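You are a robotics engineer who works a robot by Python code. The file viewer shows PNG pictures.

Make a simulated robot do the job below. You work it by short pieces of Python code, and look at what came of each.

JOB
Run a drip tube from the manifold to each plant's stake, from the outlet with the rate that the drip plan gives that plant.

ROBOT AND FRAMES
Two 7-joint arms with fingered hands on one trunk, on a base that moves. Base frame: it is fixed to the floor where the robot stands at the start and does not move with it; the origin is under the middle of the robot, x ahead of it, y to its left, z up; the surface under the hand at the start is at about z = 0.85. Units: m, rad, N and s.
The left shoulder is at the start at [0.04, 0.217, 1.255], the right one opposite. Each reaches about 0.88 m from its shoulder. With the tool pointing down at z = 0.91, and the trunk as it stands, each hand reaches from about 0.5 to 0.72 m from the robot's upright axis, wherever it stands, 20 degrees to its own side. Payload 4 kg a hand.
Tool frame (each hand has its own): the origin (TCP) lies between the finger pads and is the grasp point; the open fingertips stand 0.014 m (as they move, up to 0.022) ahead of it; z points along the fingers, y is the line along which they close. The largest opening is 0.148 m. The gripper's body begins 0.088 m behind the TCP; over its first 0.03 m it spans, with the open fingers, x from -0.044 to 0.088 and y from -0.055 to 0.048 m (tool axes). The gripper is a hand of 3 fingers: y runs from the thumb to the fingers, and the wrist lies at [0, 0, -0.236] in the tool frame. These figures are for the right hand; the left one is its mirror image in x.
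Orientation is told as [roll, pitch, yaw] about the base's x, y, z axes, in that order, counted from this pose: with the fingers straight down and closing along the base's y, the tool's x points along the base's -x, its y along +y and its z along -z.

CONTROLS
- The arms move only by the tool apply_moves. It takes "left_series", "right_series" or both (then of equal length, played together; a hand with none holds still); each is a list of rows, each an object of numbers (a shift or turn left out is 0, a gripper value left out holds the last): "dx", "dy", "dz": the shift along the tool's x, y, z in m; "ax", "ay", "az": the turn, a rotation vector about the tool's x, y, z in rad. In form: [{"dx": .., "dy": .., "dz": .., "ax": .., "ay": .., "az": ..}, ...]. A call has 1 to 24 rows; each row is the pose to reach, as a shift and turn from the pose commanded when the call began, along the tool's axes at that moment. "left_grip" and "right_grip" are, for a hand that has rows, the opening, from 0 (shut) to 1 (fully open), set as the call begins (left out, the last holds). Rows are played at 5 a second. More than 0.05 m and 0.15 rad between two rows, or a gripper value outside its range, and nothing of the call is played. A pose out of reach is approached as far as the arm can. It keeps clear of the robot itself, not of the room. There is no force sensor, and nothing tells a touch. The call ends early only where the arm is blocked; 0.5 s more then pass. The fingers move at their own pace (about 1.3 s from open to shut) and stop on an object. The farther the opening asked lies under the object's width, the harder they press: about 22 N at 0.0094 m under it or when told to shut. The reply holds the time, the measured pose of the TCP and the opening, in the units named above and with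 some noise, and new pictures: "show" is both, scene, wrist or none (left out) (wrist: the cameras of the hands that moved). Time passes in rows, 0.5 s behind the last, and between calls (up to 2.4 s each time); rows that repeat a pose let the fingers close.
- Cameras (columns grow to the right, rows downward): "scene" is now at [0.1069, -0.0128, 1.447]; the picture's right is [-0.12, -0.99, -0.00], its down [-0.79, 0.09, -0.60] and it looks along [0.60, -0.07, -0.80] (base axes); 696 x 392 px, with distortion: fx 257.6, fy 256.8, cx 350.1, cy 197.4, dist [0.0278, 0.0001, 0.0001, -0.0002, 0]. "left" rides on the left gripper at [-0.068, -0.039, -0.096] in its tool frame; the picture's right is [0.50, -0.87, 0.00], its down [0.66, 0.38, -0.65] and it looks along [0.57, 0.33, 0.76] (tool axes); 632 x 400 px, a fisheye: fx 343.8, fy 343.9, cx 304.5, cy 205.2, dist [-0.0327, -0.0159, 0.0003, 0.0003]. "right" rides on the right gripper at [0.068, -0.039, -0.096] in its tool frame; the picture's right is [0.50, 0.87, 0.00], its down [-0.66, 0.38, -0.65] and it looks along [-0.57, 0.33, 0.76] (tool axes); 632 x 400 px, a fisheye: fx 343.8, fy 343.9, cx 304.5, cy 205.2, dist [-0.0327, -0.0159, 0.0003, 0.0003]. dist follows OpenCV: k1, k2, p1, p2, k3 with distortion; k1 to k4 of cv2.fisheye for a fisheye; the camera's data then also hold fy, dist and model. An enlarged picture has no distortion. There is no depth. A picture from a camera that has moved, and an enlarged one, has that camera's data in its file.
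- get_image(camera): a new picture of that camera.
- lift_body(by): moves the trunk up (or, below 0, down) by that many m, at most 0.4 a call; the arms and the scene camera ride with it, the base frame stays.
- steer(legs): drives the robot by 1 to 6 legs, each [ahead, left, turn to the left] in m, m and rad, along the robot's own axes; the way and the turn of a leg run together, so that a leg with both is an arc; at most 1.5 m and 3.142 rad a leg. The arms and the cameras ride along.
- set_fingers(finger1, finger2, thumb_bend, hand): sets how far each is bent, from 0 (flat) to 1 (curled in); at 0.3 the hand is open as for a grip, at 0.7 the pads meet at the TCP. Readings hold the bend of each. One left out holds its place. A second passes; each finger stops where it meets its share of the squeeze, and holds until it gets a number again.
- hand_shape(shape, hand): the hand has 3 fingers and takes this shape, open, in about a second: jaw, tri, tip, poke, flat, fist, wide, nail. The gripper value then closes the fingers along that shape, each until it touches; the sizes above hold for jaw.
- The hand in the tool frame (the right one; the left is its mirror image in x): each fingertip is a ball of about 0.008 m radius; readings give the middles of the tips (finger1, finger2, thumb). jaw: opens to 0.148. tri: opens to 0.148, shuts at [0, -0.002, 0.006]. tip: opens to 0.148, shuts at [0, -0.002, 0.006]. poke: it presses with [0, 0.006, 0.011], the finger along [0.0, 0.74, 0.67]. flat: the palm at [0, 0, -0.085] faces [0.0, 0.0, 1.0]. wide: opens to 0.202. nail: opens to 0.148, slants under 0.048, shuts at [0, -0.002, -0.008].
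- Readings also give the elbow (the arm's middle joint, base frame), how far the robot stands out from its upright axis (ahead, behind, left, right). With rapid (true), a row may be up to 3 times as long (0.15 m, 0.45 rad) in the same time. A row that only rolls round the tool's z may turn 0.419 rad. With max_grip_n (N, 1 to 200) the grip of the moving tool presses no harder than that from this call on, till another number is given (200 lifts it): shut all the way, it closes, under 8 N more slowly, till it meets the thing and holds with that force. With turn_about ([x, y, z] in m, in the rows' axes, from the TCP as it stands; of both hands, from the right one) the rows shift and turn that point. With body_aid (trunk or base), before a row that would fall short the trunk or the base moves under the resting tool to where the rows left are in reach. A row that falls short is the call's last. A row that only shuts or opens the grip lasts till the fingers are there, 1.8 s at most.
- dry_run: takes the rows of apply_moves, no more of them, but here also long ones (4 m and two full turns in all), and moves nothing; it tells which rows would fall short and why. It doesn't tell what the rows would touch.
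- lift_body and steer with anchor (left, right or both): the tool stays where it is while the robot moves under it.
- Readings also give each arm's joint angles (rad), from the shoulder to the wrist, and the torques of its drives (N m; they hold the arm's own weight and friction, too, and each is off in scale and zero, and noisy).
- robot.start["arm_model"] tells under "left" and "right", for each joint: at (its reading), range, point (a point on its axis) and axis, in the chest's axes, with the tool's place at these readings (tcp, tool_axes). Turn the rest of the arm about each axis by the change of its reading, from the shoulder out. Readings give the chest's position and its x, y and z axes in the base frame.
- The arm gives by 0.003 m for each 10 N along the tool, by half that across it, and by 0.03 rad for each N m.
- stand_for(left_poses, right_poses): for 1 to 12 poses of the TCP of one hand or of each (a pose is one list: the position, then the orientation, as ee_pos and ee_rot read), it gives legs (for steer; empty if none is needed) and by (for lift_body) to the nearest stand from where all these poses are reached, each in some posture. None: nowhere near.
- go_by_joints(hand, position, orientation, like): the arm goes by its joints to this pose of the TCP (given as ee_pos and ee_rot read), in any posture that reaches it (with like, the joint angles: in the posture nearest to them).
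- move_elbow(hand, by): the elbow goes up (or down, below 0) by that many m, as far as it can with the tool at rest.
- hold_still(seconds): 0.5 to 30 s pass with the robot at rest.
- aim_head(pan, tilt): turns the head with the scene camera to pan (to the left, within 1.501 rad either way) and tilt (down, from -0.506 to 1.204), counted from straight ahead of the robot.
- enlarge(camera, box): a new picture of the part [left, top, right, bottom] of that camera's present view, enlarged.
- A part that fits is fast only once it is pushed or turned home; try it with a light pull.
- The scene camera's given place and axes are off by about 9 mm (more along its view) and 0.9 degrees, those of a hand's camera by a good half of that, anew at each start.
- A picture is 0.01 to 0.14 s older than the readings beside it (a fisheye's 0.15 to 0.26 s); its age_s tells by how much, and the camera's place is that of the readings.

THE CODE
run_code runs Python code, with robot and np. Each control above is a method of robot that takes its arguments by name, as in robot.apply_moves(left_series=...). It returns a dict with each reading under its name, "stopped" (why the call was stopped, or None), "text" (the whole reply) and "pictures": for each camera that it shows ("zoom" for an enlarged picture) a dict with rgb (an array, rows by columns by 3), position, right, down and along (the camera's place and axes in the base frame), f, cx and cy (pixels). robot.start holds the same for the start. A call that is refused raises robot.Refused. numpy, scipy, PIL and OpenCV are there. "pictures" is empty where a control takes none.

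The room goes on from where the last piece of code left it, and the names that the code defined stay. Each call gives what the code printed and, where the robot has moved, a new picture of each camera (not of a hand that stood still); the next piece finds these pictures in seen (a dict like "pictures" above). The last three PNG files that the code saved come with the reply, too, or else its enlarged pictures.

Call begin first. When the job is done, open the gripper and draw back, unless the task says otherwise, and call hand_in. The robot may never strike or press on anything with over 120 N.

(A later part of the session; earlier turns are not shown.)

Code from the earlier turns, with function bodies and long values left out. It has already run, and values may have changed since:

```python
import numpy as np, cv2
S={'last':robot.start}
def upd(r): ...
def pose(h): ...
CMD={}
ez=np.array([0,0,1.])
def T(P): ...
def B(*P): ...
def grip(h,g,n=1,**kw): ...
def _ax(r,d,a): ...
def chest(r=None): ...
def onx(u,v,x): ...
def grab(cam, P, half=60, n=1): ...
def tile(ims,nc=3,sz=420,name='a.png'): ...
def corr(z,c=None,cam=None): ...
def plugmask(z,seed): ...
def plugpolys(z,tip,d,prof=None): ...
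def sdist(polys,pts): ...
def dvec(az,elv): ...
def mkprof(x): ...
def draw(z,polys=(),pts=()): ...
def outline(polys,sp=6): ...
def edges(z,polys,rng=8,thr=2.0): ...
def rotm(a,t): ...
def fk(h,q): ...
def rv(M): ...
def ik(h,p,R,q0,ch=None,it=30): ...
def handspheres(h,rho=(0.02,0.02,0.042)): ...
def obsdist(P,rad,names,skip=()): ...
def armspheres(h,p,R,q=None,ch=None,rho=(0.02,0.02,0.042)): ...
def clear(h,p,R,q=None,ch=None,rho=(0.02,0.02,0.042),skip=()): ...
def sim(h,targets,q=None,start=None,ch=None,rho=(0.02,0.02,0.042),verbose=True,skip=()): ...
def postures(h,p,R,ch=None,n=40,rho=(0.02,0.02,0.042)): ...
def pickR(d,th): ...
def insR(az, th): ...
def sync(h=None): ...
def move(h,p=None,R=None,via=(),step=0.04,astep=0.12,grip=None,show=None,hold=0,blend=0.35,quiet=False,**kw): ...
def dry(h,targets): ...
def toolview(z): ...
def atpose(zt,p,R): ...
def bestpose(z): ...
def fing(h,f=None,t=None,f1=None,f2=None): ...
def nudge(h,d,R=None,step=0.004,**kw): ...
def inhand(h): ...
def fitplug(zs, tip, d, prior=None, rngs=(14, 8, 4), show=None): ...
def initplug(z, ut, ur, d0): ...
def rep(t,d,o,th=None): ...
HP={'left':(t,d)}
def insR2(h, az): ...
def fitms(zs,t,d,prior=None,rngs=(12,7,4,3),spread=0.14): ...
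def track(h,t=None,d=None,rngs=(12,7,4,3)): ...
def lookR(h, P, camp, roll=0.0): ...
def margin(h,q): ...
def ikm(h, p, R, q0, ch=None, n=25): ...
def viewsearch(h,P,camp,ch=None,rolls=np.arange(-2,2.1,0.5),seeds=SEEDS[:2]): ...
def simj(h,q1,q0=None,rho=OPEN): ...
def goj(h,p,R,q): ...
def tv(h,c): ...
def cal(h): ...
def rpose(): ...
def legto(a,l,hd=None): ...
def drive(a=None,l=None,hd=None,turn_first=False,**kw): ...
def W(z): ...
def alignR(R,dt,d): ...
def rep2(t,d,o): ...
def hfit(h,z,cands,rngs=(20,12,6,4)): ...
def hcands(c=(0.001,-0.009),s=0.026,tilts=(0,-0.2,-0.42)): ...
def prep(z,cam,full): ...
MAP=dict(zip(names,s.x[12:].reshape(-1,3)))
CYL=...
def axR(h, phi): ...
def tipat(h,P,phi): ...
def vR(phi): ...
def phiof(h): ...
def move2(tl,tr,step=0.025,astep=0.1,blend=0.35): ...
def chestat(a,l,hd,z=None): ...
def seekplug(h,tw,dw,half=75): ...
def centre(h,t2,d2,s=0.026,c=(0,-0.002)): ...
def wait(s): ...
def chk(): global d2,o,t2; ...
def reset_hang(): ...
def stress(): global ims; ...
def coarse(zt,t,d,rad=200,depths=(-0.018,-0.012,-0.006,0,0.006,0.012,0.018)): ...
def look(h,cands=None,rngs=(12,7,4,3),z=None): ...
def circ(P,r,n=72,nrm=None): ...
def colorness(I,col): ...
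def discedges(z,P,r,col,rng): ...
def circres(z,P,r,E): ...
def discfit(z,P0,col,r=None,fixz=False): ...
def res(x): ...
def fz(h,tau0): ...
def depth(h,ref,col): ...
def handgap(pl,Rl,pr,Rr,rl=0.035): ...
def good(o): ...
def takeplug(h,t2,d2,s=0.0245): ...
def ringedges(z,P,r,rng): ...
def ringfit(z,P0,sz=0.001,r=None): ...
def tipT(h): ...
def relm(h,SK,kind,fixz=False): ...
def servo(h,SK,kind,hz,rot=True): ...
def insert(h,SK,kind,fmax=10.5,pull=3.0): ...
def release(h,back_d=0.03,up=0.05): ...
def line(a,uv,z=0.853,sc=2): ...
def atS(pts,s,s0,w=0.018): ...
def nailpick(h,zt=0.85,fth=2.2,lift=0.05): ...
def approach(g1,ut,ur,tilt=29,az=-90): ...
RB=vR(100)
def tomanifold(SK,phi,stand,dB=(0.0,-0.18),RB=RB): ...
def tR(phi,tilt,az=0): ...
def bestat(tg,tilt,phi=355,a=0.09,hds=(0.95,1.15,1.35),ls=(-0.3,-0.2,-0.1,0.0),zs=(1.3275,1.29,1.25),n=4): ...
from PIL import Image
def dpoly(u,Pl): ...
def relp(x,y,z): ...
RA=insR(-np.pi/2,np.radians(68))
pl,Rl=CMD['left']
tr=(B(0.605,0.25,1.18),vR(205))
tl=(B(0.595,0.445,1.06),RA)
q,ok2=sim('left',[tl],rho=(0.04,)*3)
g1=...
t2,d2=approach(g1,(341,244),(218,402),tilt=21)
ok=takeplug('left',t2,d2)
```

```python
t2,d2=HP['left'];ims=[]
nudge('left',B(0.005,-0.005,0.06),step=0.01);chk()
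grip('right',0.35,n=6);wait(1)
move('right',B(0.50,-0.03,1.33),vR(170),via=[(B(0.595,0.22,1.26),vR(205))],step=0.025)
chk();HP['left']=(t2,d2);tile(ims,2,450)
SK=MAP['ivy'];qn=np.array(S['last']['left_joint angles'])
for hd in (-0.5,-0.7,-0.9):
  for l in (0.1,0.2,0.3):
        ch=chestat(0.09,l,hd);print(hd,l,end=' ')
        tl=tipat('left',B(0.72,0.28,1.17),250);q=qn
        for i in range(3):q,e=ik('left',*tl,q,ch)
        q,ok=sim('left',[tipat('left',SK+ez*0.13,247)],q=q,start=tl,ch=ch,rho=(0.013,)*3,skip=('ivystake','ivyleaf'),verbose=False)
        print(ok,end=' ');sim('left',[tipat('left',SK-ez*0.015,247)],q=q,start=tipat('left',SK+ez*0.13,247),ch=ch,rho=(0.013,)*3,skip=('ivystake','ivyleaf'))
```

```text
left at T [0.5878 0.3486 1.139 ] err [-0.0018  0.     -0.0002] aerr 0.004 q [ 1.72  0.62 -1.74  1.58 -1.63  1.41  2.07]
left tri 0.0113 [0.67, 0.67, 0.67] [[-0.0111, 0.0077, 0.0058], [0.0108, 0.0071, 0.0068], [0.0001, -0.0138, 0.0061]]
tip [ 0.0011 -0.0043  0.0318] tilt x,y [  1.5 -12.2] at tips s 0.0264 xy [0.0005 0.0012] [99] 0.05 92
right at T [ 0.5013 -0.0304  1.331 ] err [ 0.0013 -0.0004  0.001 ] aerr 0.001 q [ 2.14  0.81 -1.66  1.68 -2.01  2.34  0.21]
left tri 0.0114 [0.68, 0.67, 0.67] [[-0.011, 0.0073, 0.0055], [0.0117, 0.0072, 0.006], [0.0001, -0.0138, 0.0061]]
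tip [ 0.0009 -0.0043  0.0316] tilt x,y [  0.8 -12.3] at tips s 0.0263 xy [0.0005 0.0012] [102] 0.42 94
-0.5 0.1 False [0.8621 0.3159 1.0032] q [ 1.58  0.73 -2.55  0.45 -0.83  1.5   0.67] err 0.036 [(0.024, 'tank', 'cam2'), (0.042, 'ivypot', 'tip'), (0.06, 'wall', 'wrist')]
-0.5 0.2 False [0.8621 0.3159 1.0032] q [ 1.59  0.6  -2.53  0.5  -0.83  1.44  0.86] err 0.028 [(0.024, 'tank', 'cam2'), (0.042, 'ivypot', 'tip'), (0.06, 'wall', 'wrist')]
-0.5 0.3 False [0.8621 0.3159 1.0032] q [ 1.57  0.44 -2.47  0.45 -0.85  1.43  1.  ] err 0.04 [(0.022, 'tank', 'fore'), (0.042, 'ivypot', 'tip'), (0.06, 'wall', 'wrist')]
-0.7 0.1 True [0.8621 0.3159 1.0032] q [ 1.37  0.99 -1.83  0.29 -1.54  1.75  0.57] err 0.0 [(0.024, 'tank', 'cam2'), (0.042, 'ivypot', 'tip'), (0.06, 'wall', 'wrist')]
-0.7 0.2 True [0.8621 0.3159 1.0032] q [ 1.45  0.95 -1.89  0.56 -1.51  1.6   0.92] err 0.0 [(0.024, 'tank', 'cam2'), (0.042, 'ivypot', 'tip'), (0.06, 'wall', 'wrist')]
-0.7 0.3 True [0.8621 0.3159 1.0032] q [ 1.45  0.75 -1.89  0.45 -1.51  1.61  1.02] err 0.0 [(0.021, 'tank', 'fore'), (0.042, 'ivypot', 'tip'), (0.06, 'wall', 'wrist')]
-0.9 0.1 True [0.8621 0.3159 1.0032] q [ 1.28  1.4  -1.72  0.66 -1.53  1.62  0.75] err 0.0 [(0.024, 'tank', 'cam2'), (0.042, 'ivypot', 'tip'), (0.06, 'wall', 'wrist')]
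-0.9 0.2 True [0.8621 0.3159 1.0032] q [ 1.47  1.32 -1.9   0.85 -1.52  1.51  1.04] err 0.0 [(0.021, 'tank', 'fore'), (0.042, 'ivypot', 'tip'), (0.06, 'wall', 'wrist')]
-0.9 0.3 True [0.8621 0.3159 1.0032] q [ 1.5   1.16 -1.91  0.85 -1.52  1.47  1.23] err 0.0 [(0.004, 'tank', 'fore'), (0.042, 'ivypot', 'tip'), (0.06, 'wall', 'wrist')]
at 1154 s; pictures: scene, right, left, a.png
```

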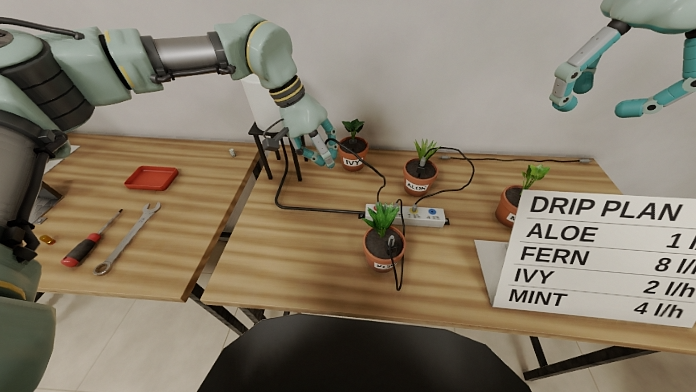

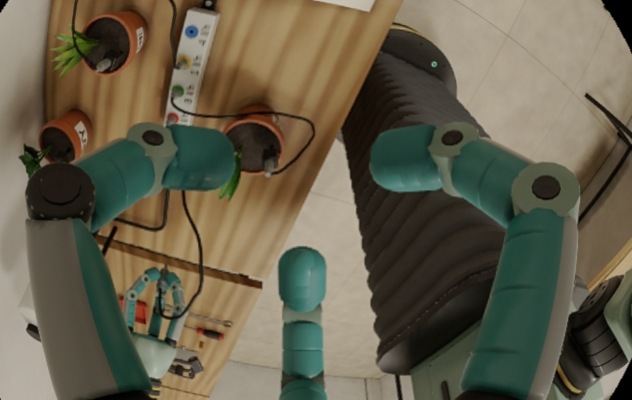

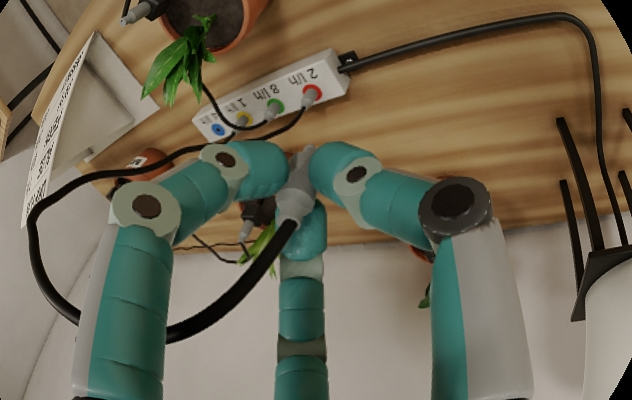

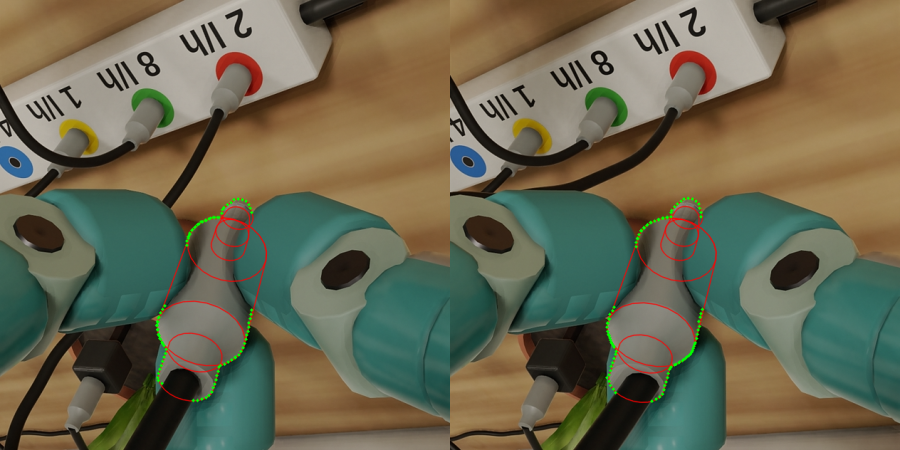

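```python
ims=[];tl=tipat('left',B(0.68,0.27,1.17),255)
q,ok=sim('left',[tl],rho=(0.013,)*3)
for hd,l in ((-0.3,0.2),(-0.6,0.17),(-0.92,0.13)):
    ch=chestat(0.07,l,hd)
    for i in range(3):q,e=ik('left',*tl,q,ch)
    print(hd,np.round(q,2),round(e,4),sorted(clear('left',*tl,q,ch))[:2])
move('left',*tl,step=0.015,astep=0.06)
if chk():
    HP['left']=(t2,d2)
    drive(0.088,0.13,-0.92,anchor='left');chk()
print(T(CMD['left'][0]),T(CMD['right'][0]),S['last']['left_joint angles'],T(np.array(S['last']['left_elbow'])))
upd(robot.aim_head(pan=1.1,tilt=0.7));tile(ims,2,450)
```

```text
[0.6802 0.2725 1.2019] q [ 1.81  0.02 -1.9   0.56 -1.57  1.9   1.23] err 0.0 [(0.117, 'fernleaf', 'tip'), (0.151, 'tank', 'palm'), (0.2, 'fernstake', 'tip')]
-0.3 [ 1.93  0.7  -1.91  1.35 -1.62  1.71  1.67] 0.0001 [(0.152, 'tank', 'j2'), (0.163, 'fernleaf', 'tip')]
-0.6 [ 2.15  1.23 -2.03  1.66 -1.79  1.84  1.72] 0.0002 [(0.152, 'tank', 'j2'), (0.163, 'fernleaf', 'tip')]
-0.92 [ 2.25  1.83 -1.72  1.81 -2.49  2.61  1.23] 0.0001 [(0.152, 'tank', 'j2'), (0.163, 'fernleaf', 'tip')]
left at T [0.6791 0.272  1.2021] err [-0.0011 -0.0005  0.0002] aerr 0.006 q [ 1.82  0.06 -1.88  0.65 -1.58  1.87  1.29]
left tri 0.011 [0.67, 0.67, 0.67] [[-0.0111, 0.0071, 0.0055], [0.0125, 0.0057, 0.0061], [0.0, -0.0122, 0.006]]
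tip [ 0.0004 -0.0046  0.0315] tilt x,y [ -0.2 -12.7] at tips s 0.0261 xy [0.0005 0.0011] [106] 0.08 91
robot at [ 0.083  0.132 -0.915] [0.542, 0.276, 0.655, 0.527]
left tri 0.0125 [0.68, 0.67, 0.67] [[-0.0099, 0.0073, 0.0043], [0.0121, 0.0061, 0.006], [-0.0007, -0.0124, 0.0048]]
tip [ 0.0007 -0.005   0.0308] tilt x,y [  0.6 -13.1] at tips s 0.0255 xy [0.0005 0.0008] [104] 0.14 96
[0.6756 0.2752 1.2039] [ 0.1546 -0.3974  1.332 ] [2.192, 1.866, -1.634, 1.894, -2.499, 2.665, 1.244] [0.5278 0.4993 1.2901]
at 1171 s; pictures: scene, right, left, a.png
```

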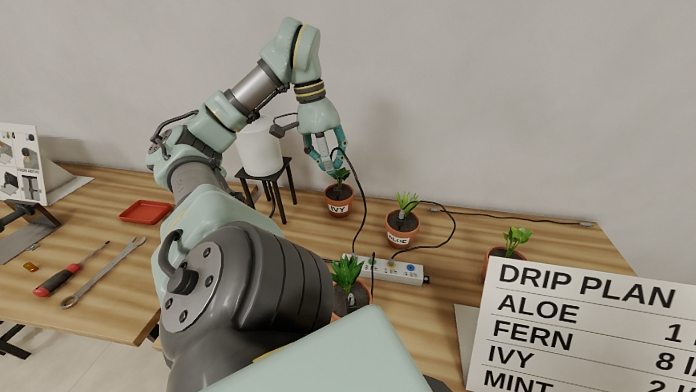

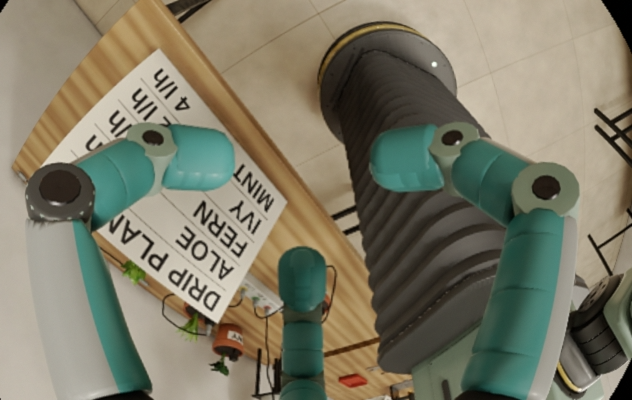

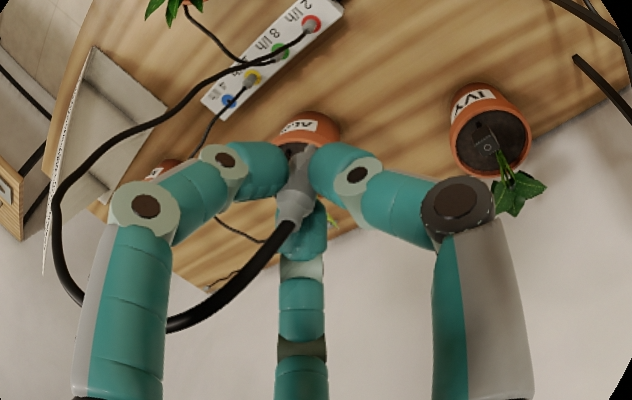

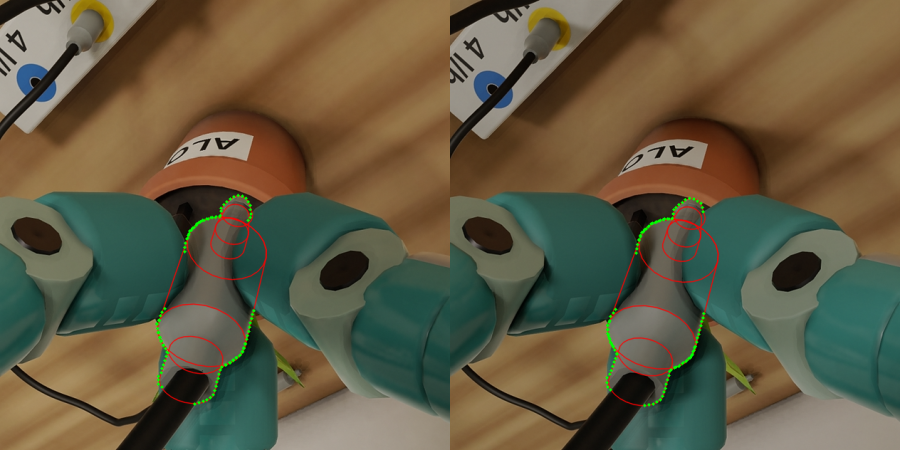

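```python
HP['left']=(t2,d2);SK=MAP['ivy']
def armclear(h,p,R,q,obs='tank'):
    C,r,n=armspheres(h,p,R,q,None,(0.013,)*3);Ct=np.array([T(c) for c in C]);a_,l_,rr,zt=CYL[obs]
    dr=np.maximum(np.hypot(Ct[:,0]-a_,Ct[:,1]-l_)-rr,0);dz=np.maximum(Ct[:,2]-zt,0);d=np.hypot(dr,dz)-r;o={}
    for x,m in zip(d,n):o[m]=min(o.get(m,9),round(float(x),3))
    return sorted(o.items(),key=lambda x:x[1])[:4]
q=None;st=None
for tg in [tipat('left',B(0.78,0.30,1.15),255),tipat('left',SK+ez*0.12,255),tipat('left',SK+ez*0.04,255),tipat('left',SK-ez*0.015,255)]:
    q,ok=sim('left',[tg],q=q,start=st,rho=(0.013,)*3,skip=('ivystake',));st=tg;c,Rc=chest();print('   elbow',T(c+Rc@fk('left',q)[2][3]),armclear('left',*tg,q))
```

```text
[0.7802 0.3022 1.1811] q [ 2.21  1.73 -1.8   1.42 -2.43  2.42  1.05] err 0.0 [(0.084, 'tank', 'root'), (0.143, 'ivyleaf', 'tip'), (0.148, 'wall', 'wrist')]
   elbow [0.5638 0.4712 1.3106] [('root', 0.084), ('link', 0.087), ('cam', 0.087), ('j2', 0.09)]
[0.8617 0.3157 1.1375] q [ 2.14  1.51 -2.07  0.88 -2.03  2.02  0.94] err 0.0 [(0.037, 'tank', 'cam'), (0.067, 'wall', 'wrist'), (0.071, 'ivyleaf', 'tip')]
   elbow [0.6035 0.4155 1.3474] [('cam', 0.037), ('cam2', 0.037), ('root', 0.065), ('palm', 0.067)]
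[0.8617 0.3157 1.0575] q [ 1.9   1.5  -2.16  0.87 -1.66  1.67  1.03] err 0.0 [(-0.003, 'ivyleaf', 'tip'), (0.031, 'tank', 'cam2'), (0.067, 'wall', 'wrist')]
   elbow [0.6061 0.4113 1.3336] [('cam2', 0.031), ('cam', 0.037), ('fore', 0.037), ('wrist', 0.041)]
[0.8617 0.3157 1.0025] q [ 1.68  1.44 -2.22  0.81 -1.35  1.46  1.01] err 0.0 [(-0.014, 'ivyleaf', 'j2'), (0.028, 'tank', 'fore'), (0.041, 'ivypot', 'tip')]
   elbow [0.615  0.3938 1.3226] [('fore', 0.028), ('cam2', 0.031), ('wrist', 0.034), ('cam', 0.037)]
at 1171 s; pictures: none, as the robot has not moved
```

```python
ims=[]
move('left',*tipat('left',SK+ez*0.12,255),via=[tipat('left',B(0.78,0.30,1.15),255)],step=0.015,astep=0.06);ok=chk() and S['ok']
print(armclear('left',*pose('left'),np.array(S['last']['left_joint angles'])))
if ok:
    HP['left']=(t2,d2);move('left',*tipat('left',SK+ez*0.04,255),step=0.012);wait(0.6)
    print(armclear('left',*pose('left'),np.array(S['last']['left_joint angles'])))
    P,tw,dw=relm('left',SK,'ring');ims.append(S['im'])
tile(ims,3,450)
```

```text
left at T [0.8623 0.3179 1.1378] err [0.0007 0.0022 0.0003] aerr 0.004 q [ 1.82  1.52 -1.69  0.87 -2.12  2.07  0.9 ]
left tri 0.0118 [0.68, 0.67, 0.67] [[-0.0099, 0.0073, 0.0043], [0.0117, 0.0051, 0.0062], [-0.0005, -0.0135, 0.0051]]
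tip [ 0.0001 -0.0047  0.0316] tilt x,y [ -1.6 -12. ] at tips s 0.0262 xy [0.0008 0.0007] [103] 0.23 92
[('cam', 0.035), ('cam2', 0.035), ('root', 0.063), ('palm', 0.065)]
left at T [0.8616 0.3112 1.0616] err [ 0.0005 -0.0044  0.0034] aerr 0.002 q [ 1.6   1.55 -1.76  0.98 -1.77  1.67  1.11]
[('cam2', 0.039), ('fore', 0.042), ('cam', 0.043), ('wrist', 0.048)]
tip [ 0.0007 -0.0031  0.0319] tilt x,y [ 1.6 -8.6] at tips s 0.0262 xy [-0.      0.0008] [99] 0.36 86
  hole [0.8622 0.3164 0.9862] tip-hole mm [-0.8 -5.5 42.5] lean deg [ 2.2 -4.1] edges 48 0.22 plug ok True
at 1178 s; pictures: scene, left, a.png
```

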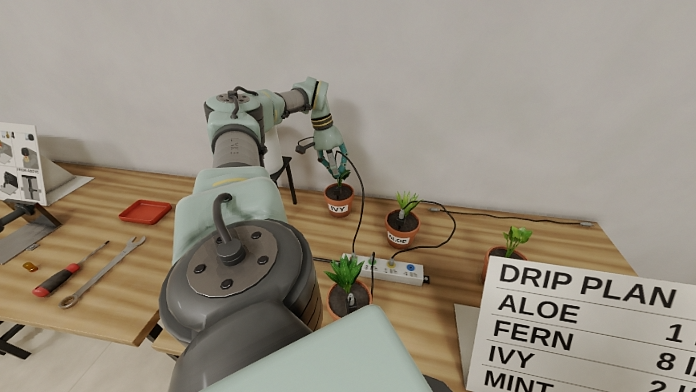

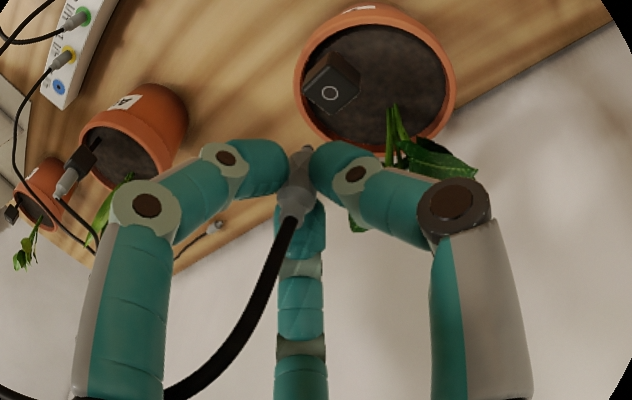

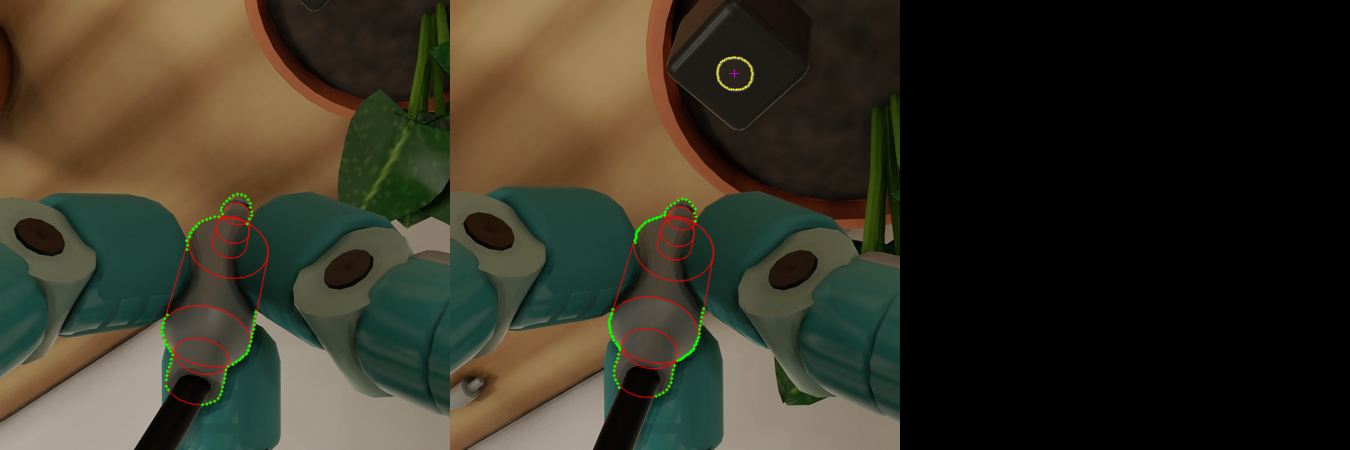

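```python
SK=P.copy();SK[2]=MAP['ivy'][2]
SK=servo('left',SK,'ring',0.022);wait(0.5);SK=servo('left',SK,'ring',0.012);wait(0.5);SK=servo('left',SK,'ring',0.007,False);wait(0.5);SK=servo('left',SK,'ring',0.002,False);wait(0.5)
P,tw,dw=relm('left',SK,'ring');tile([S['im']],1,600);print(armclear('left',*pose('left'),np.array(S['last']['left_joint angles'])))
```

```text
tip [ 0.0007 -0.0032  0.0319] tilt x,y [ 1.6 -8.6] at tips s 0.0262 xy [-0.      0.0008] [99] 0.48 85
  hole [0.8622 0.3164 0.9862] tip-hole mm [-0.8 -5.5 42.5] lean deg [ 2.2 -4. ] edges 48 0.23 plug ok True
tip [ 0.0007 -0.0031  0.0321] tilt x,y [ 0.7 -8.1] at tips s 0.0263 xy [0.0003 0.0006] [97] 0.41 86
  hole [0.862  0.3154 0.9862] tip-hole mm [ 0.1  0.9 21.8] lean deg [-1.  -0.3] edges 48 0.21 plug ok True
tip [ 0.0006 -0.003   0.032 ] tilt x,y [ 0.8 -7.8] at tips s 0.0262 xy [0.0003 0.0005] [95] 0.38 86
  hole [0.8629 0.3151 0.9863] tip-hole mm [-0.9  0.2 12. ] lean deg [ 0.  -0.3] edges 48 0.28 plug ok True
tip [ 0.0007 -0.0034  0.0317] tilt x,y [-0.1 -8.7] at tips s 0.026 xy [0.0007 0.0006] [97] 0.05 88
  hole [0.8626 0.3154 0.9863] tip-hole mm [0.5 0.1 7.3] lean deg [-0.6  0.8] edges 44 0.23 plug ok True
tip [ 0.0005 -0.0034  0.0316] tilt x,y [-0.4 -9.2] at tips s 0.0259 xy [0.0006 0.0007] [98] 0.22 91
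  hole [0.8626 0.3149 0.9863] tip-hole mm [-0.3  0.6  2.1] lean deg [-0.8  1.3] edges 29 0.21 plug ok True
[('fore', 0.042), ('cam2', 0.044), ('cam', 0.046), ('wrist', 0.054)]
at 1185 s; pictures: scene, left, a.png
```

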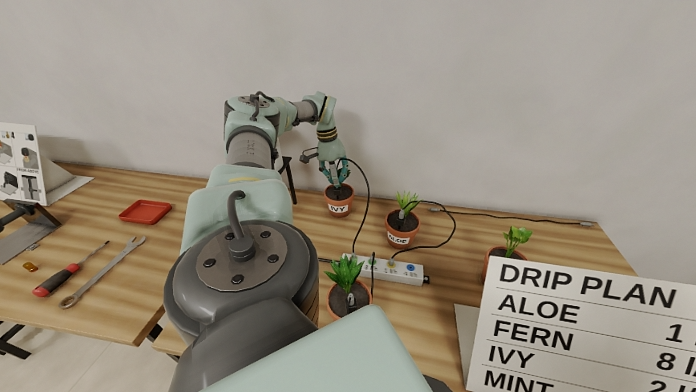

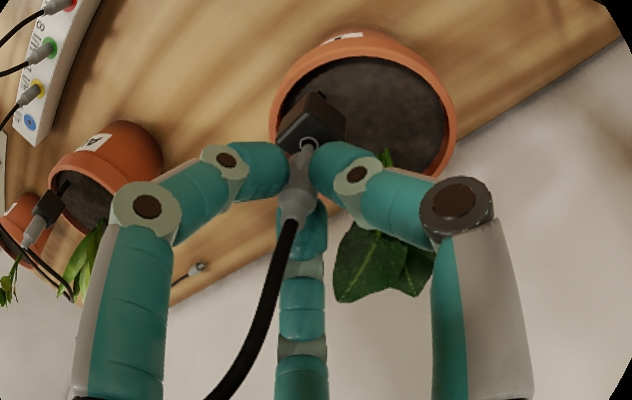

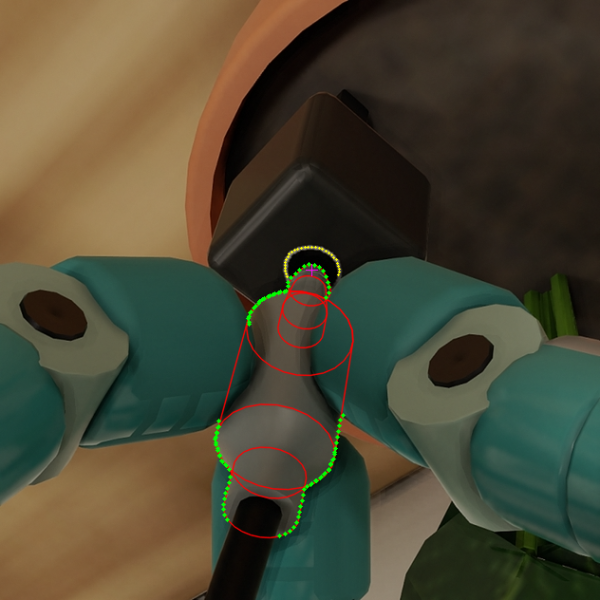

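```python
ok=insert('left',SK,'ring');print(ok)
```

```text
tip [ 0.0005 -0.0034  0.0316] tilt x,y [-0.3 -9.2] at tips s 0.0259 xy [0.0006 0.0008] [98] 0.09 92
  hole [0.8626 0.3149 0.9863] tip-hole mm [-0.3  0.6  2.1] lean deg [-0.8  1.3] edges 29 0.21 plug ok True
tip [ 0.0004 -0.0034  0.0316] tilt x,y [-0.4 -9.2] at tips s 0.0259 xy [0.0006 0.0007] [99] 0.1 91
  hole [0.8628 0.3147 0.9863] tip-hole mm [-0.2  0.4  2.1] lean deg [-0.8  1.3] edges 29 0.19 plug ok True
tip [ 0.0004 -0.0033  0.0316] tilt x,y [-0.4 -9. ] at tips s 0.0259 xy [0.0006 0.0007] [97] 0.1 88
  hole [0.8629 0.3154 0.9863] tip-hole mm [-0.4 -0.3  0.1] lean deg [-0.8  1.1] edges 25 0.22 plug ok True
cmd depth -0.1 slip 0.0 est -0.5 F [-0.4  0.2  1. ]
tip [ 0.     -0.003   0.0312] tilt x,y [-0.3 -7.5] at tips s 0.0254 xy [0.0001 0.0004] [96] 0.38 86
  hole [0.8623 0.315  0.9863] tip-hole mm [-0.1  0.1 -1.5] lean deg [-1.1 -0.3] edges 27 0.23 plug ok True
cmd depth 1.9 slip 0.4 est 0.9 F [-0.4  0.1  1.7]
tip [ 0.     -0.0029  0.0311] tilt x,y [-0.2 -7.4] at tips s 0.0253 xy [0.0001 0.0004] [95] 0.31 83
  hole [0.8617 0.3158 0.9863] tip-hole mm [ 0.5 -0.9 -3.4] lean deg [-1.1 -0.4] edges 26 0.26 plug ok True
cmd depth 3.9 slip 0.5 est 2.3 F [-0.2  0.1  2.9]
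cmd depth 5.9 slip 1.1 est 3.7 F [ 0.1 -0.2  2.6]
cmd depth 7.9 slip 0.7 est 5.8 F [0.  0.2 3.6]
cmd depth 9.9 slip 1.2 est 6.6 F [ 0.6 -0.2  5.3]
cmd depth 11.9 slip 1.2 est 7.6 F [ 0.3 -0.2  7.8]
cmd depth 13.9 slip 1.5 est 10.3 F [ 0.6 -0.3  5.4]
cmd depth 15.4 slip 1.5 est 11.5 F [ 0.4 -0.4  6. ]
cmd depth 16.9 slip 1.5 est 12.6 F [ 0.6 -0.2  6.9]
cmd depth 18.4 slip 2.1 est 13.2 F [1.4 0.3 7.8]
cmd depth 19.9 slip 2.6 est 13.8 F [ 0.1 -0.8  8.7]
 up 2 F [ 1.4 -1.   4.4]
 up 4 F [ 0.9 -0.2  1.3]
 up 6 F [ 1.  -0.3 -2.8]
 up 8 F [ 0.5 -1.2 -6.6]
rest F [ 0.1 -0.2 -1.9]
True
at 1195 s; pictures: scene, left, a.png
```

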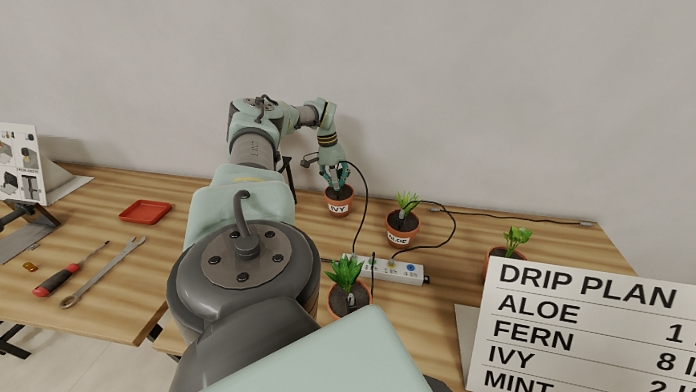

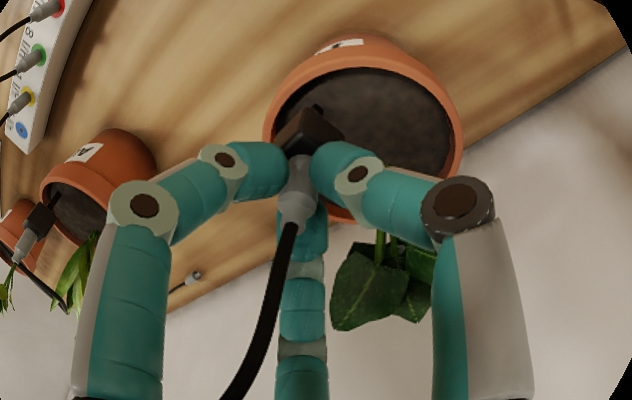

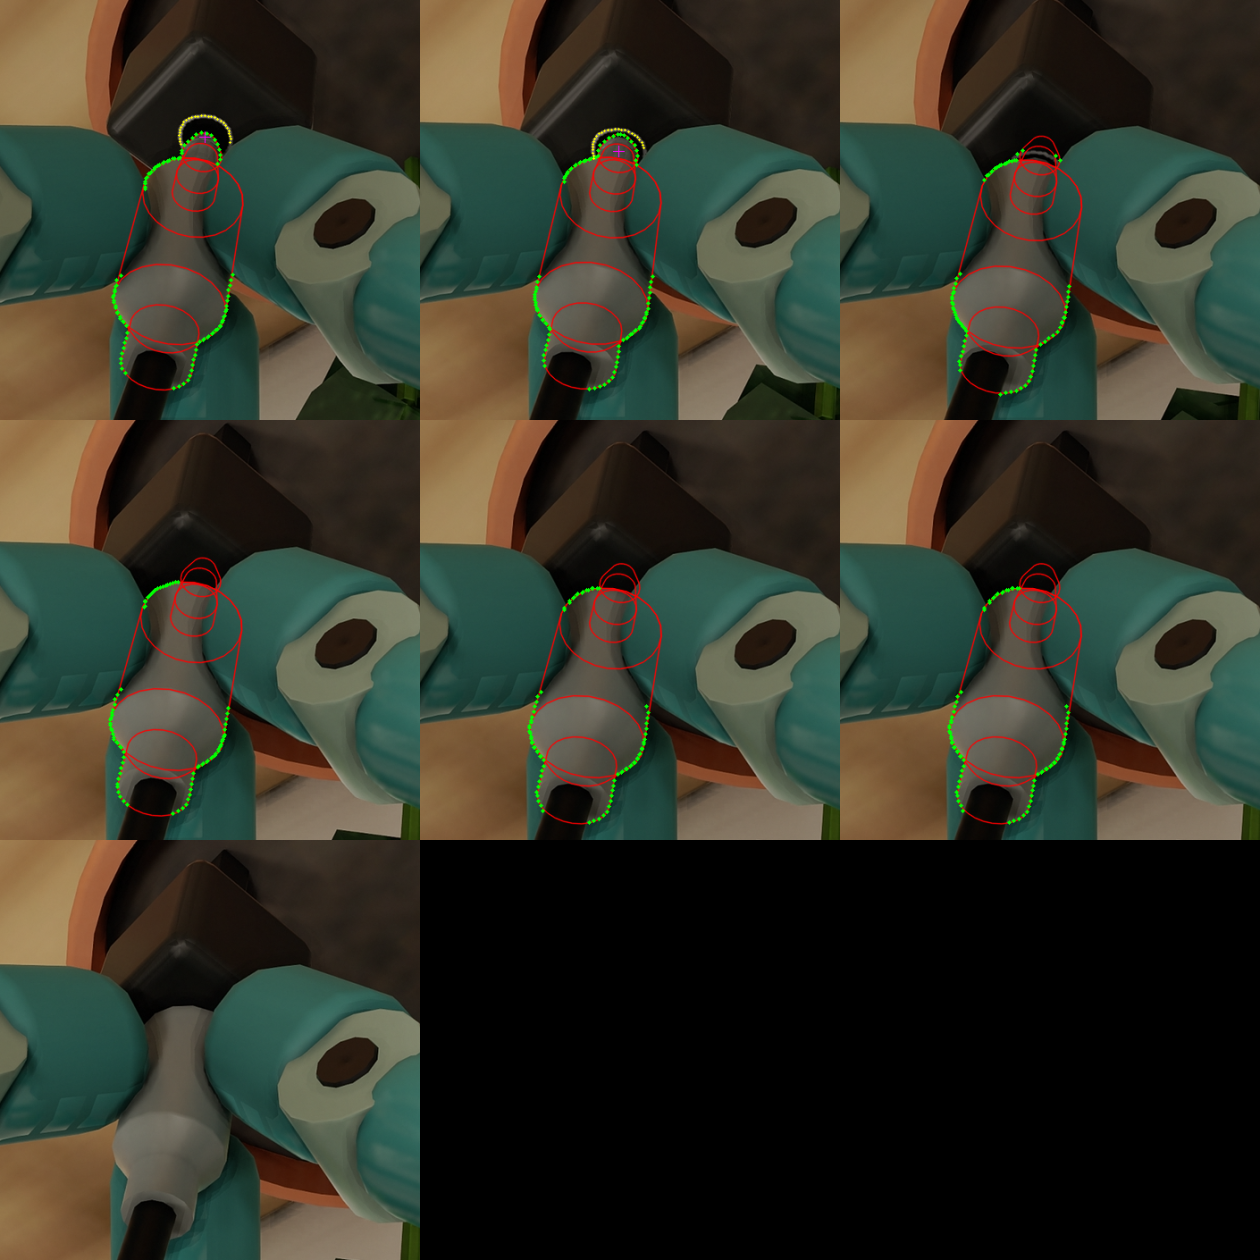

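```python
z=release('left',back_d=0.0,up=0.10);wait(1)
z2=robot.enlarge(camera='scene',box=[290,130,490,300])['pictures']['zoom']
tile([z['rgb'],z2['rgb']],2,650);print(T(CMD['left'][0]));CYL['ivystake']=(0.8615,0.3135,0.016,1.025)
```

```text
[0.8655 0.3234 1.1325]
at 1202 s; pictures: scene, left, a.png
```

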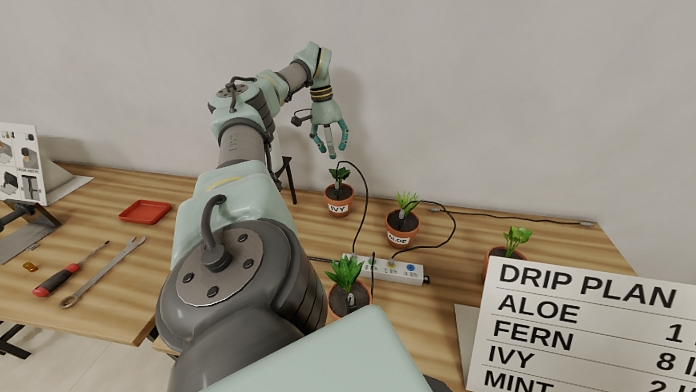

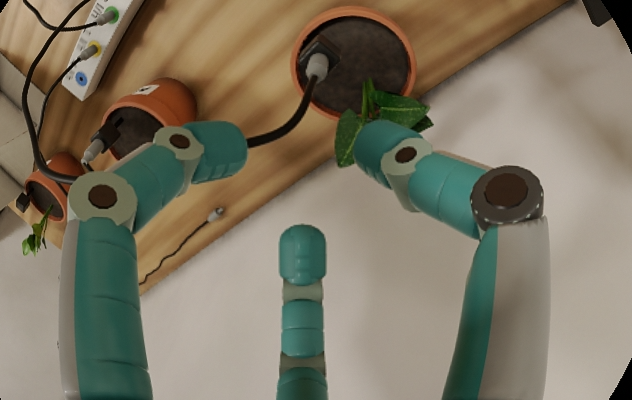

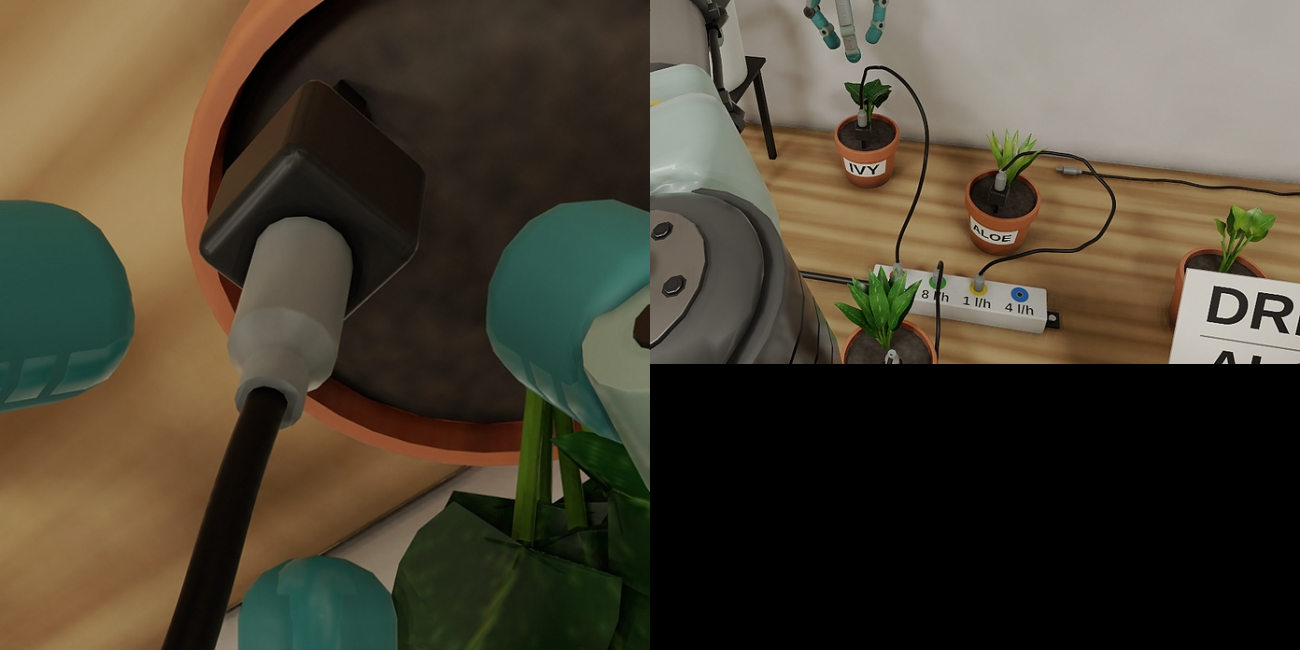

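```python
tg=[(B(0.845,0.315,1.20),CMD['left'][1]),(B(0.76,0.30,1.26),vR(250))]
q,ok=sim('left',tg,rho=(0.035,)*3)
move('left',*tg[1],via=tg[:1],step=0.02)
drive(0.06,0.13,-0.62,turn_first=True,anchor='left')
tg=[(B(0.60,0.25,1.29),vR(240))];q,ok=sim('left',tg,rho=(0.035,)*3)
if ok:move('left',*tg[0],step=0.025)
drive(0.04,0.13,-0.2,turn_first=True,anchor='left')
print(T(CMD['left'][0]),T(CMD['right'][0]),S['last']['left_joint angles'])
upd(robot.aim_head(pan=0.1,tilt=0.75));0
```

```text
[0.845 0.315 1.2  ] q [ 1.94  1.52 -1.56  1.03 -2.54  2.42  0.83] err 0.0 [(0.042, 'tank', 'cam'), (0.075, 'wall', 'wrist'), (0.087, 'ivyleaf', 'tip')]
[0.76 0.3  1.26] q [ 1.15  1.66 -0.66  1.55 -2.84  2.84  0.76] err 0.009 [(0.073, 'tank', 'j2'), (0.112, 'wall', 'wrist'), (0.153, 'ivyleaf', 'tip')]
left at T [0.76   0.2976 1.2615] err [ 0.     -0.0024  0.0015] aerr 0.002 q [ 1.07  1.67 -0.58  1.54 -2.8   2.84  0.76]
robot at [ 0.062  0.132 -0.896] [0.542, 0.276, 0.715, 0.528]
[0.6  0.25 1.29] q [ 0.97  1.73 -0.36  2.07 -2.44  2.84  1.17] err 0.0 [(0.134, 'tank', 'j2'), (0.208, 'wall', 'wrist'), (0.215, 'fernleaf', 'tip')]
left at T [0.5986 0.2511 1.2892] err [-0.0014  0.0011 -0.0008] aerr 0.005 q [ 0.96  1.78 -0.38  2.08 -2.3   2.7   1.26]
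robot at [ 0.042  0.133 -0.855] [0.543, 0.276, 0.649, 0.527]
[0.6006 0.2516 1.2918] [ 0.1457 -0.3905  1.3335] [0.585, 1.723, -0.031, 1.979, -2.365, 2.712, 1.189]
at 1217 s; pictures: scene, right, left
```

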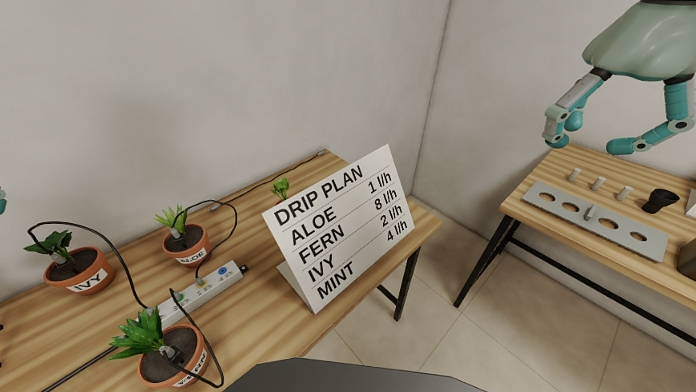

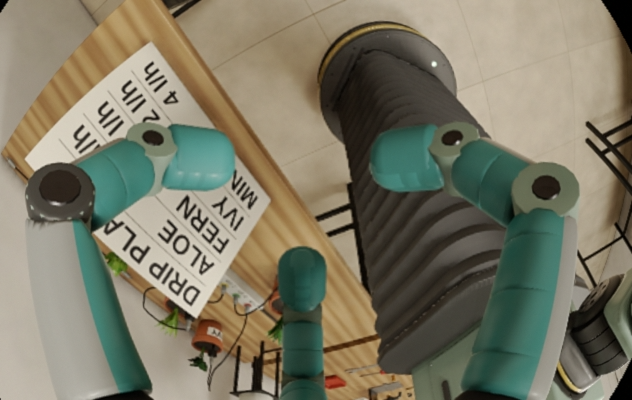

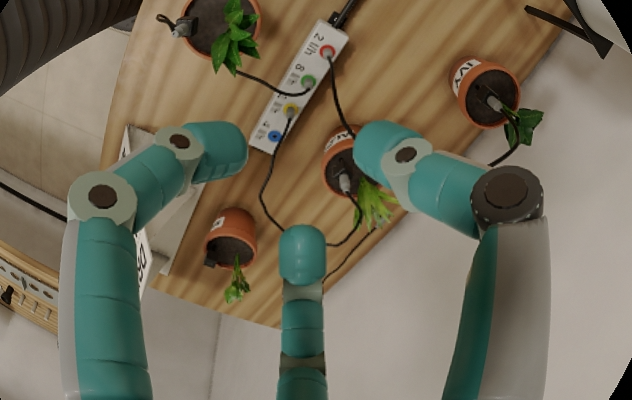

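```python
drive(0.02,0.0,0.0,turn_first=True)
print(T(CMD['left'][0]),T(np.array(S['last']['left_elbow'])))
qs=np.array([2.29,1.16,-2.05,1.78,-1.99,2.11,1.41]);pt=relp(0.42,0.42,1.27);Rt=vR(270)
qs,e=ik('left',pt,Rt,qs);print(qs,e);simj('left',qs)
sim('left',[(pt,Rt)])
```

```text
robot at [ 0.024 -0.001  0.003] [0.543, 0.276, 0.65, 0.525]
[0.2922 0.5004 1.29  ] [0.0547 0.5753 1.3982]
[ 2.3367  1.1307 -2.05    1.7528 -1.9876  2.165   1.3839] 3.5371883370222136e-06
[(0.202, 'fernleaf', 'tip'), (0.259, 'fernstake', 'tip'), (0.268, 'tank', 'tip')] [[0.29, 0.5, 1.29], [0.31, 0.49, 1.26], [0.34, 0.47, 1.23], [0.37, 0.45, 1.22], [0.4, 0.42, 1.23], [0.43, 0.41, 1.24], [0.44, 0.42, 1.27]]
[0.4423 0.4202 1.27  ] q [-0.63  2.07  0.82  1.75 -1.81  1.99  1.44] err 0.0 [(0.252, 'fernleaf', 'tip'), (0.287, 'tank', 'j2'), (0.306, 'fernstake', 'tip')]
at 1222 s; pictures: scene, right, left
```

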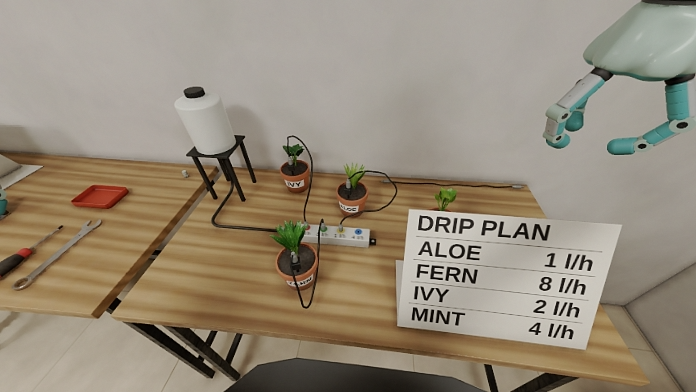

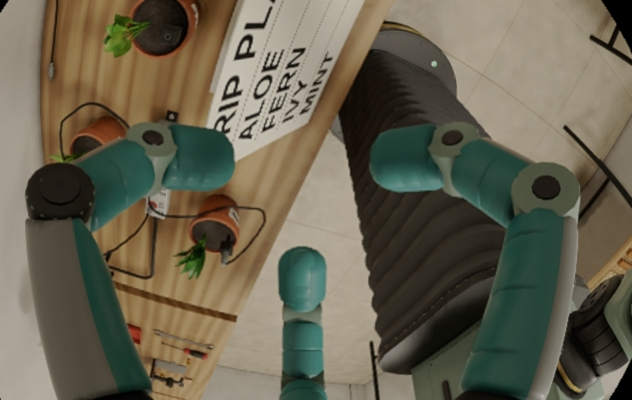

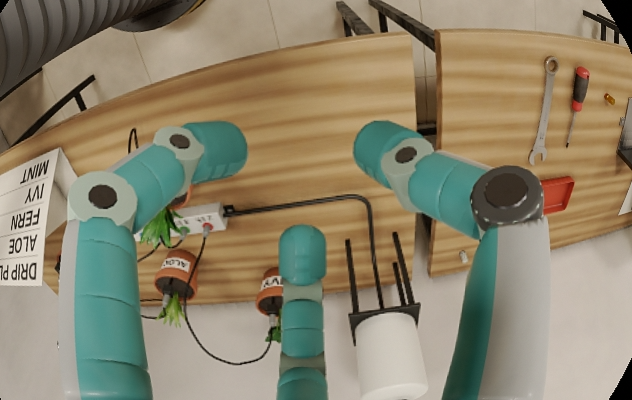

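```python
goj('left',pt,Rt,qs)
drive(0.05,-0.28,0.5)
print(T(CMD['right'][0]),phiof('right'))
tg=[(B(0.66,-0.32,1.29),vR(270)),(B(0.74,-0.36,1.24),tR(305,10))]
q,ok=sim('right',tg,rho=(0.04,)*3)
if ok:
    move('right',*tg[1],via=tg[:1],step=0.03,astep=0.12,grip=0.2)
    drive(0.055,-0.29,0.8,turn_first=True,anchor='right');print(S['last']['right_joint angles'])
tg=[(B(0.84,-0.37,1.14),tR(330,22))];q,ok=sim('right',tg,rho=(0.03,)*3)
```

```text
left at [0.442  0.4198 1.2749] [ 2.31  1.16 -1.99  1.75 -2.04  2.23  1.34]
robot at [ 0.047 -0.281  0.492] [0.543, 0.276, 0.612, 0.529]
[ 0.5827 -0.2933  1.3349] 199.0339257091847
[ 0.66 -0.32  1.29] q [ 2.13  0.81 -1.88  1.45 -1.94  2.13 -1.21] err 0.0 [(0.155, 'signC', 'tip'), (0.232, 'mintleaf', 'tip'), (0.243, 'wall', 'cam')]
[ 0.74 -0.36  1.24] q [ 2.05  0.88 -1.95  1.38 -2.01  1.86 -1.82] err 0.0 [(0.154, 'signC', 'tip'), (0.193, 'mintleaf', 'tip'), (0.2, 'wall', 'j2')]
right at T [ 0.7415 -0.3611  1.2419] err [ 0.0015 -0.0011  0.0019] aerr 0.003 q [ 2.08  0.88 -1.96  1.4  -2.    1.86 -1.81]
robot at [ 0.055 -0.293  0.797] [0.515, 0.276, 0.612, 0.63]
[2.375, 1.328, -2.105, 1.663, -2.267, 2.133, -1.838]
[ 0.84 -0.37  1.14] q [ 2.05  1.32 -2.13  1.48 -2.2   1.5  -2.07] err 0.0 [(0.12, 'wall', 'j2'), (0.155, 'mintleaf', 'j2'), (0.166, 'signC', 'upper')]
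at 1241 s; pictures: scene, right, left
```

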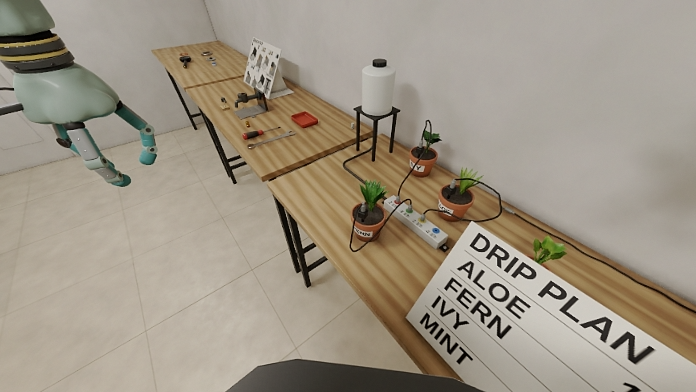

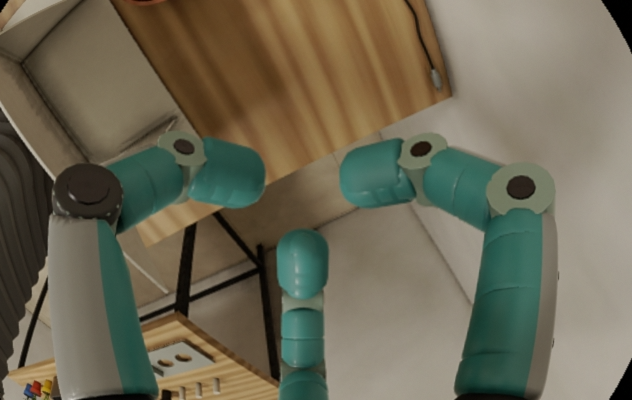

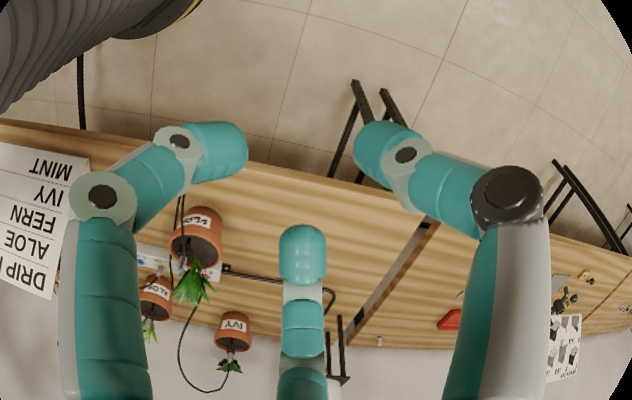

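```python
tg=[(B(0.84,-0.37,1.14),tR(330,22)),(B(0.90,-0.375,0.99),tR(350,26))];q,ok=sim('right',tg,rho=(0.03,)*3)
if ok:
    move('right',*tg[1],via=tg[:1],step=0.025,astep=0.1)
    drive(0.09,-0.30,1.15,turn_first=True,anchor='right');print(S['last']['right_joint angles'],T(np.array(S['last']['right_elbow'])))
for tilt in (18,21,24,27):
    print(tilt);sim('right',[(B(0.94,-0.378,0.92),tR(355,tilt)),(B(0.966,-0.378,0.855),tR(355,tilt))],rho=(0.015,)*3,skip=('table',))
```

```text
[ 0.84 -0.37  1.14] q [ 2.05  1.32 -2.13  1.48 -2.2   1.5  -2.07] err 0.0 [(0.12, 'wall', 'j2'), (0.155, 'mintleaf', 'j2'), (0.166, 'signC', 'upper')]
[ 0.9   -0.375  0.99 ] q [ 1.58  1.15 -2.13  1.12 -1.96  0.9  -2.25] err 0.0 [(0.072, 'wall', 'tip'), (0.097, 'mintleaf', 'cam'), (0.114, 'table', 'tip')]
right at T [ 0.8992 -0.3752  0.9929] err [-0.0008 -0.0002  0.0029] aerr 0.005 q [ 1.62  1.18 -2.14  1.17 -2.    0.93 -2.23]
robot at [ 0.088 -0.298  1.151] [0.488, 0.276, 0.609, 0.811]
[1.59, 1.819, -2.002, 1.543, -2.29, 1.056, -2.138] [ 0.6085 -0.5532  1.321 ]
18
[ 0.94  -0.378  0.92 ] q [ 1.49  1.48 -2.36  0.98 -1.4   0.7  -2.62] err 0.0 [(0.033, 'wall', 'j2'), (0.107, 'mintleaf', 'cam2'), (0.116, 'signC', 'upper')]
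[ 0.966 -0.378  0.855] q [ 0.52  1.21 -1.07  0.47 -1.57  0.87 -2.98] err 0.004 [(0.007, 'wall', 'j2'), (0.031, 'signC', 'upper'), (0.121, 'signB', 'upper')]
21
[ 0.94  -0.378  0.92 ] q [ 1.52  1.51 -2.37  1.05 -1.56  0.65 -2.46] err 0.0 [(0.036, 'wall', 'j2'), (0.105, 'mintleaf', 'cam2'), (0.117, 'signC', 'upper')]
[ 0.966 -0.378  0.855] q [ 0.87  1.24 -2.01  0.55 -0.86  0.61 -2.98] err 0.0 [(0.01, 'wall', 'j2'), (0.054, 'signC', 'upper'), (0.131, 'mintleaf', 'cam2')]
24
[ 0.94  -0.378  0.92 ] q [ 1.53  1.54 -2.37  1.12 -1.73  0.61 -2.29] err 0.0 [(0.038, 'wall', 'j2'), (0.103, 'mintleaf', 'cam2'), (0.118, 'signC', 'upper')]
[ 0.966 -0.378  0.855] q [ 0.98  1.27 -2.19  0.67 -0.84  0.45 -2.85] err 0.0 [(0.012, 'wall', 'j2'), (0.066, 'signC', 'upper'), (0.125, 'mintleaf', 'cam2')]
27
[ 0.94  -0.378  0.92 ] q [ 1.54  1.56 -2.38  1.18 -1.9   0.57 -2.11] err 0.0 [(0.041, 'wall', 'j2'), (0.101, 'mintleaf', 'cam2'), (0.118, 'signC', 'upper')]
[ 0.966 -0.378  0.855] q [ 1.02  1.29 -2.23  0.77 -1.    0.33 -2.62] err 0.0 [(0.015, 'wall', 'j2'), (0.072, 'signC', 'upper'), (0.12, 'mintleaf', 'cam2')]
at 1250 s; pictures: scene, right, left
```

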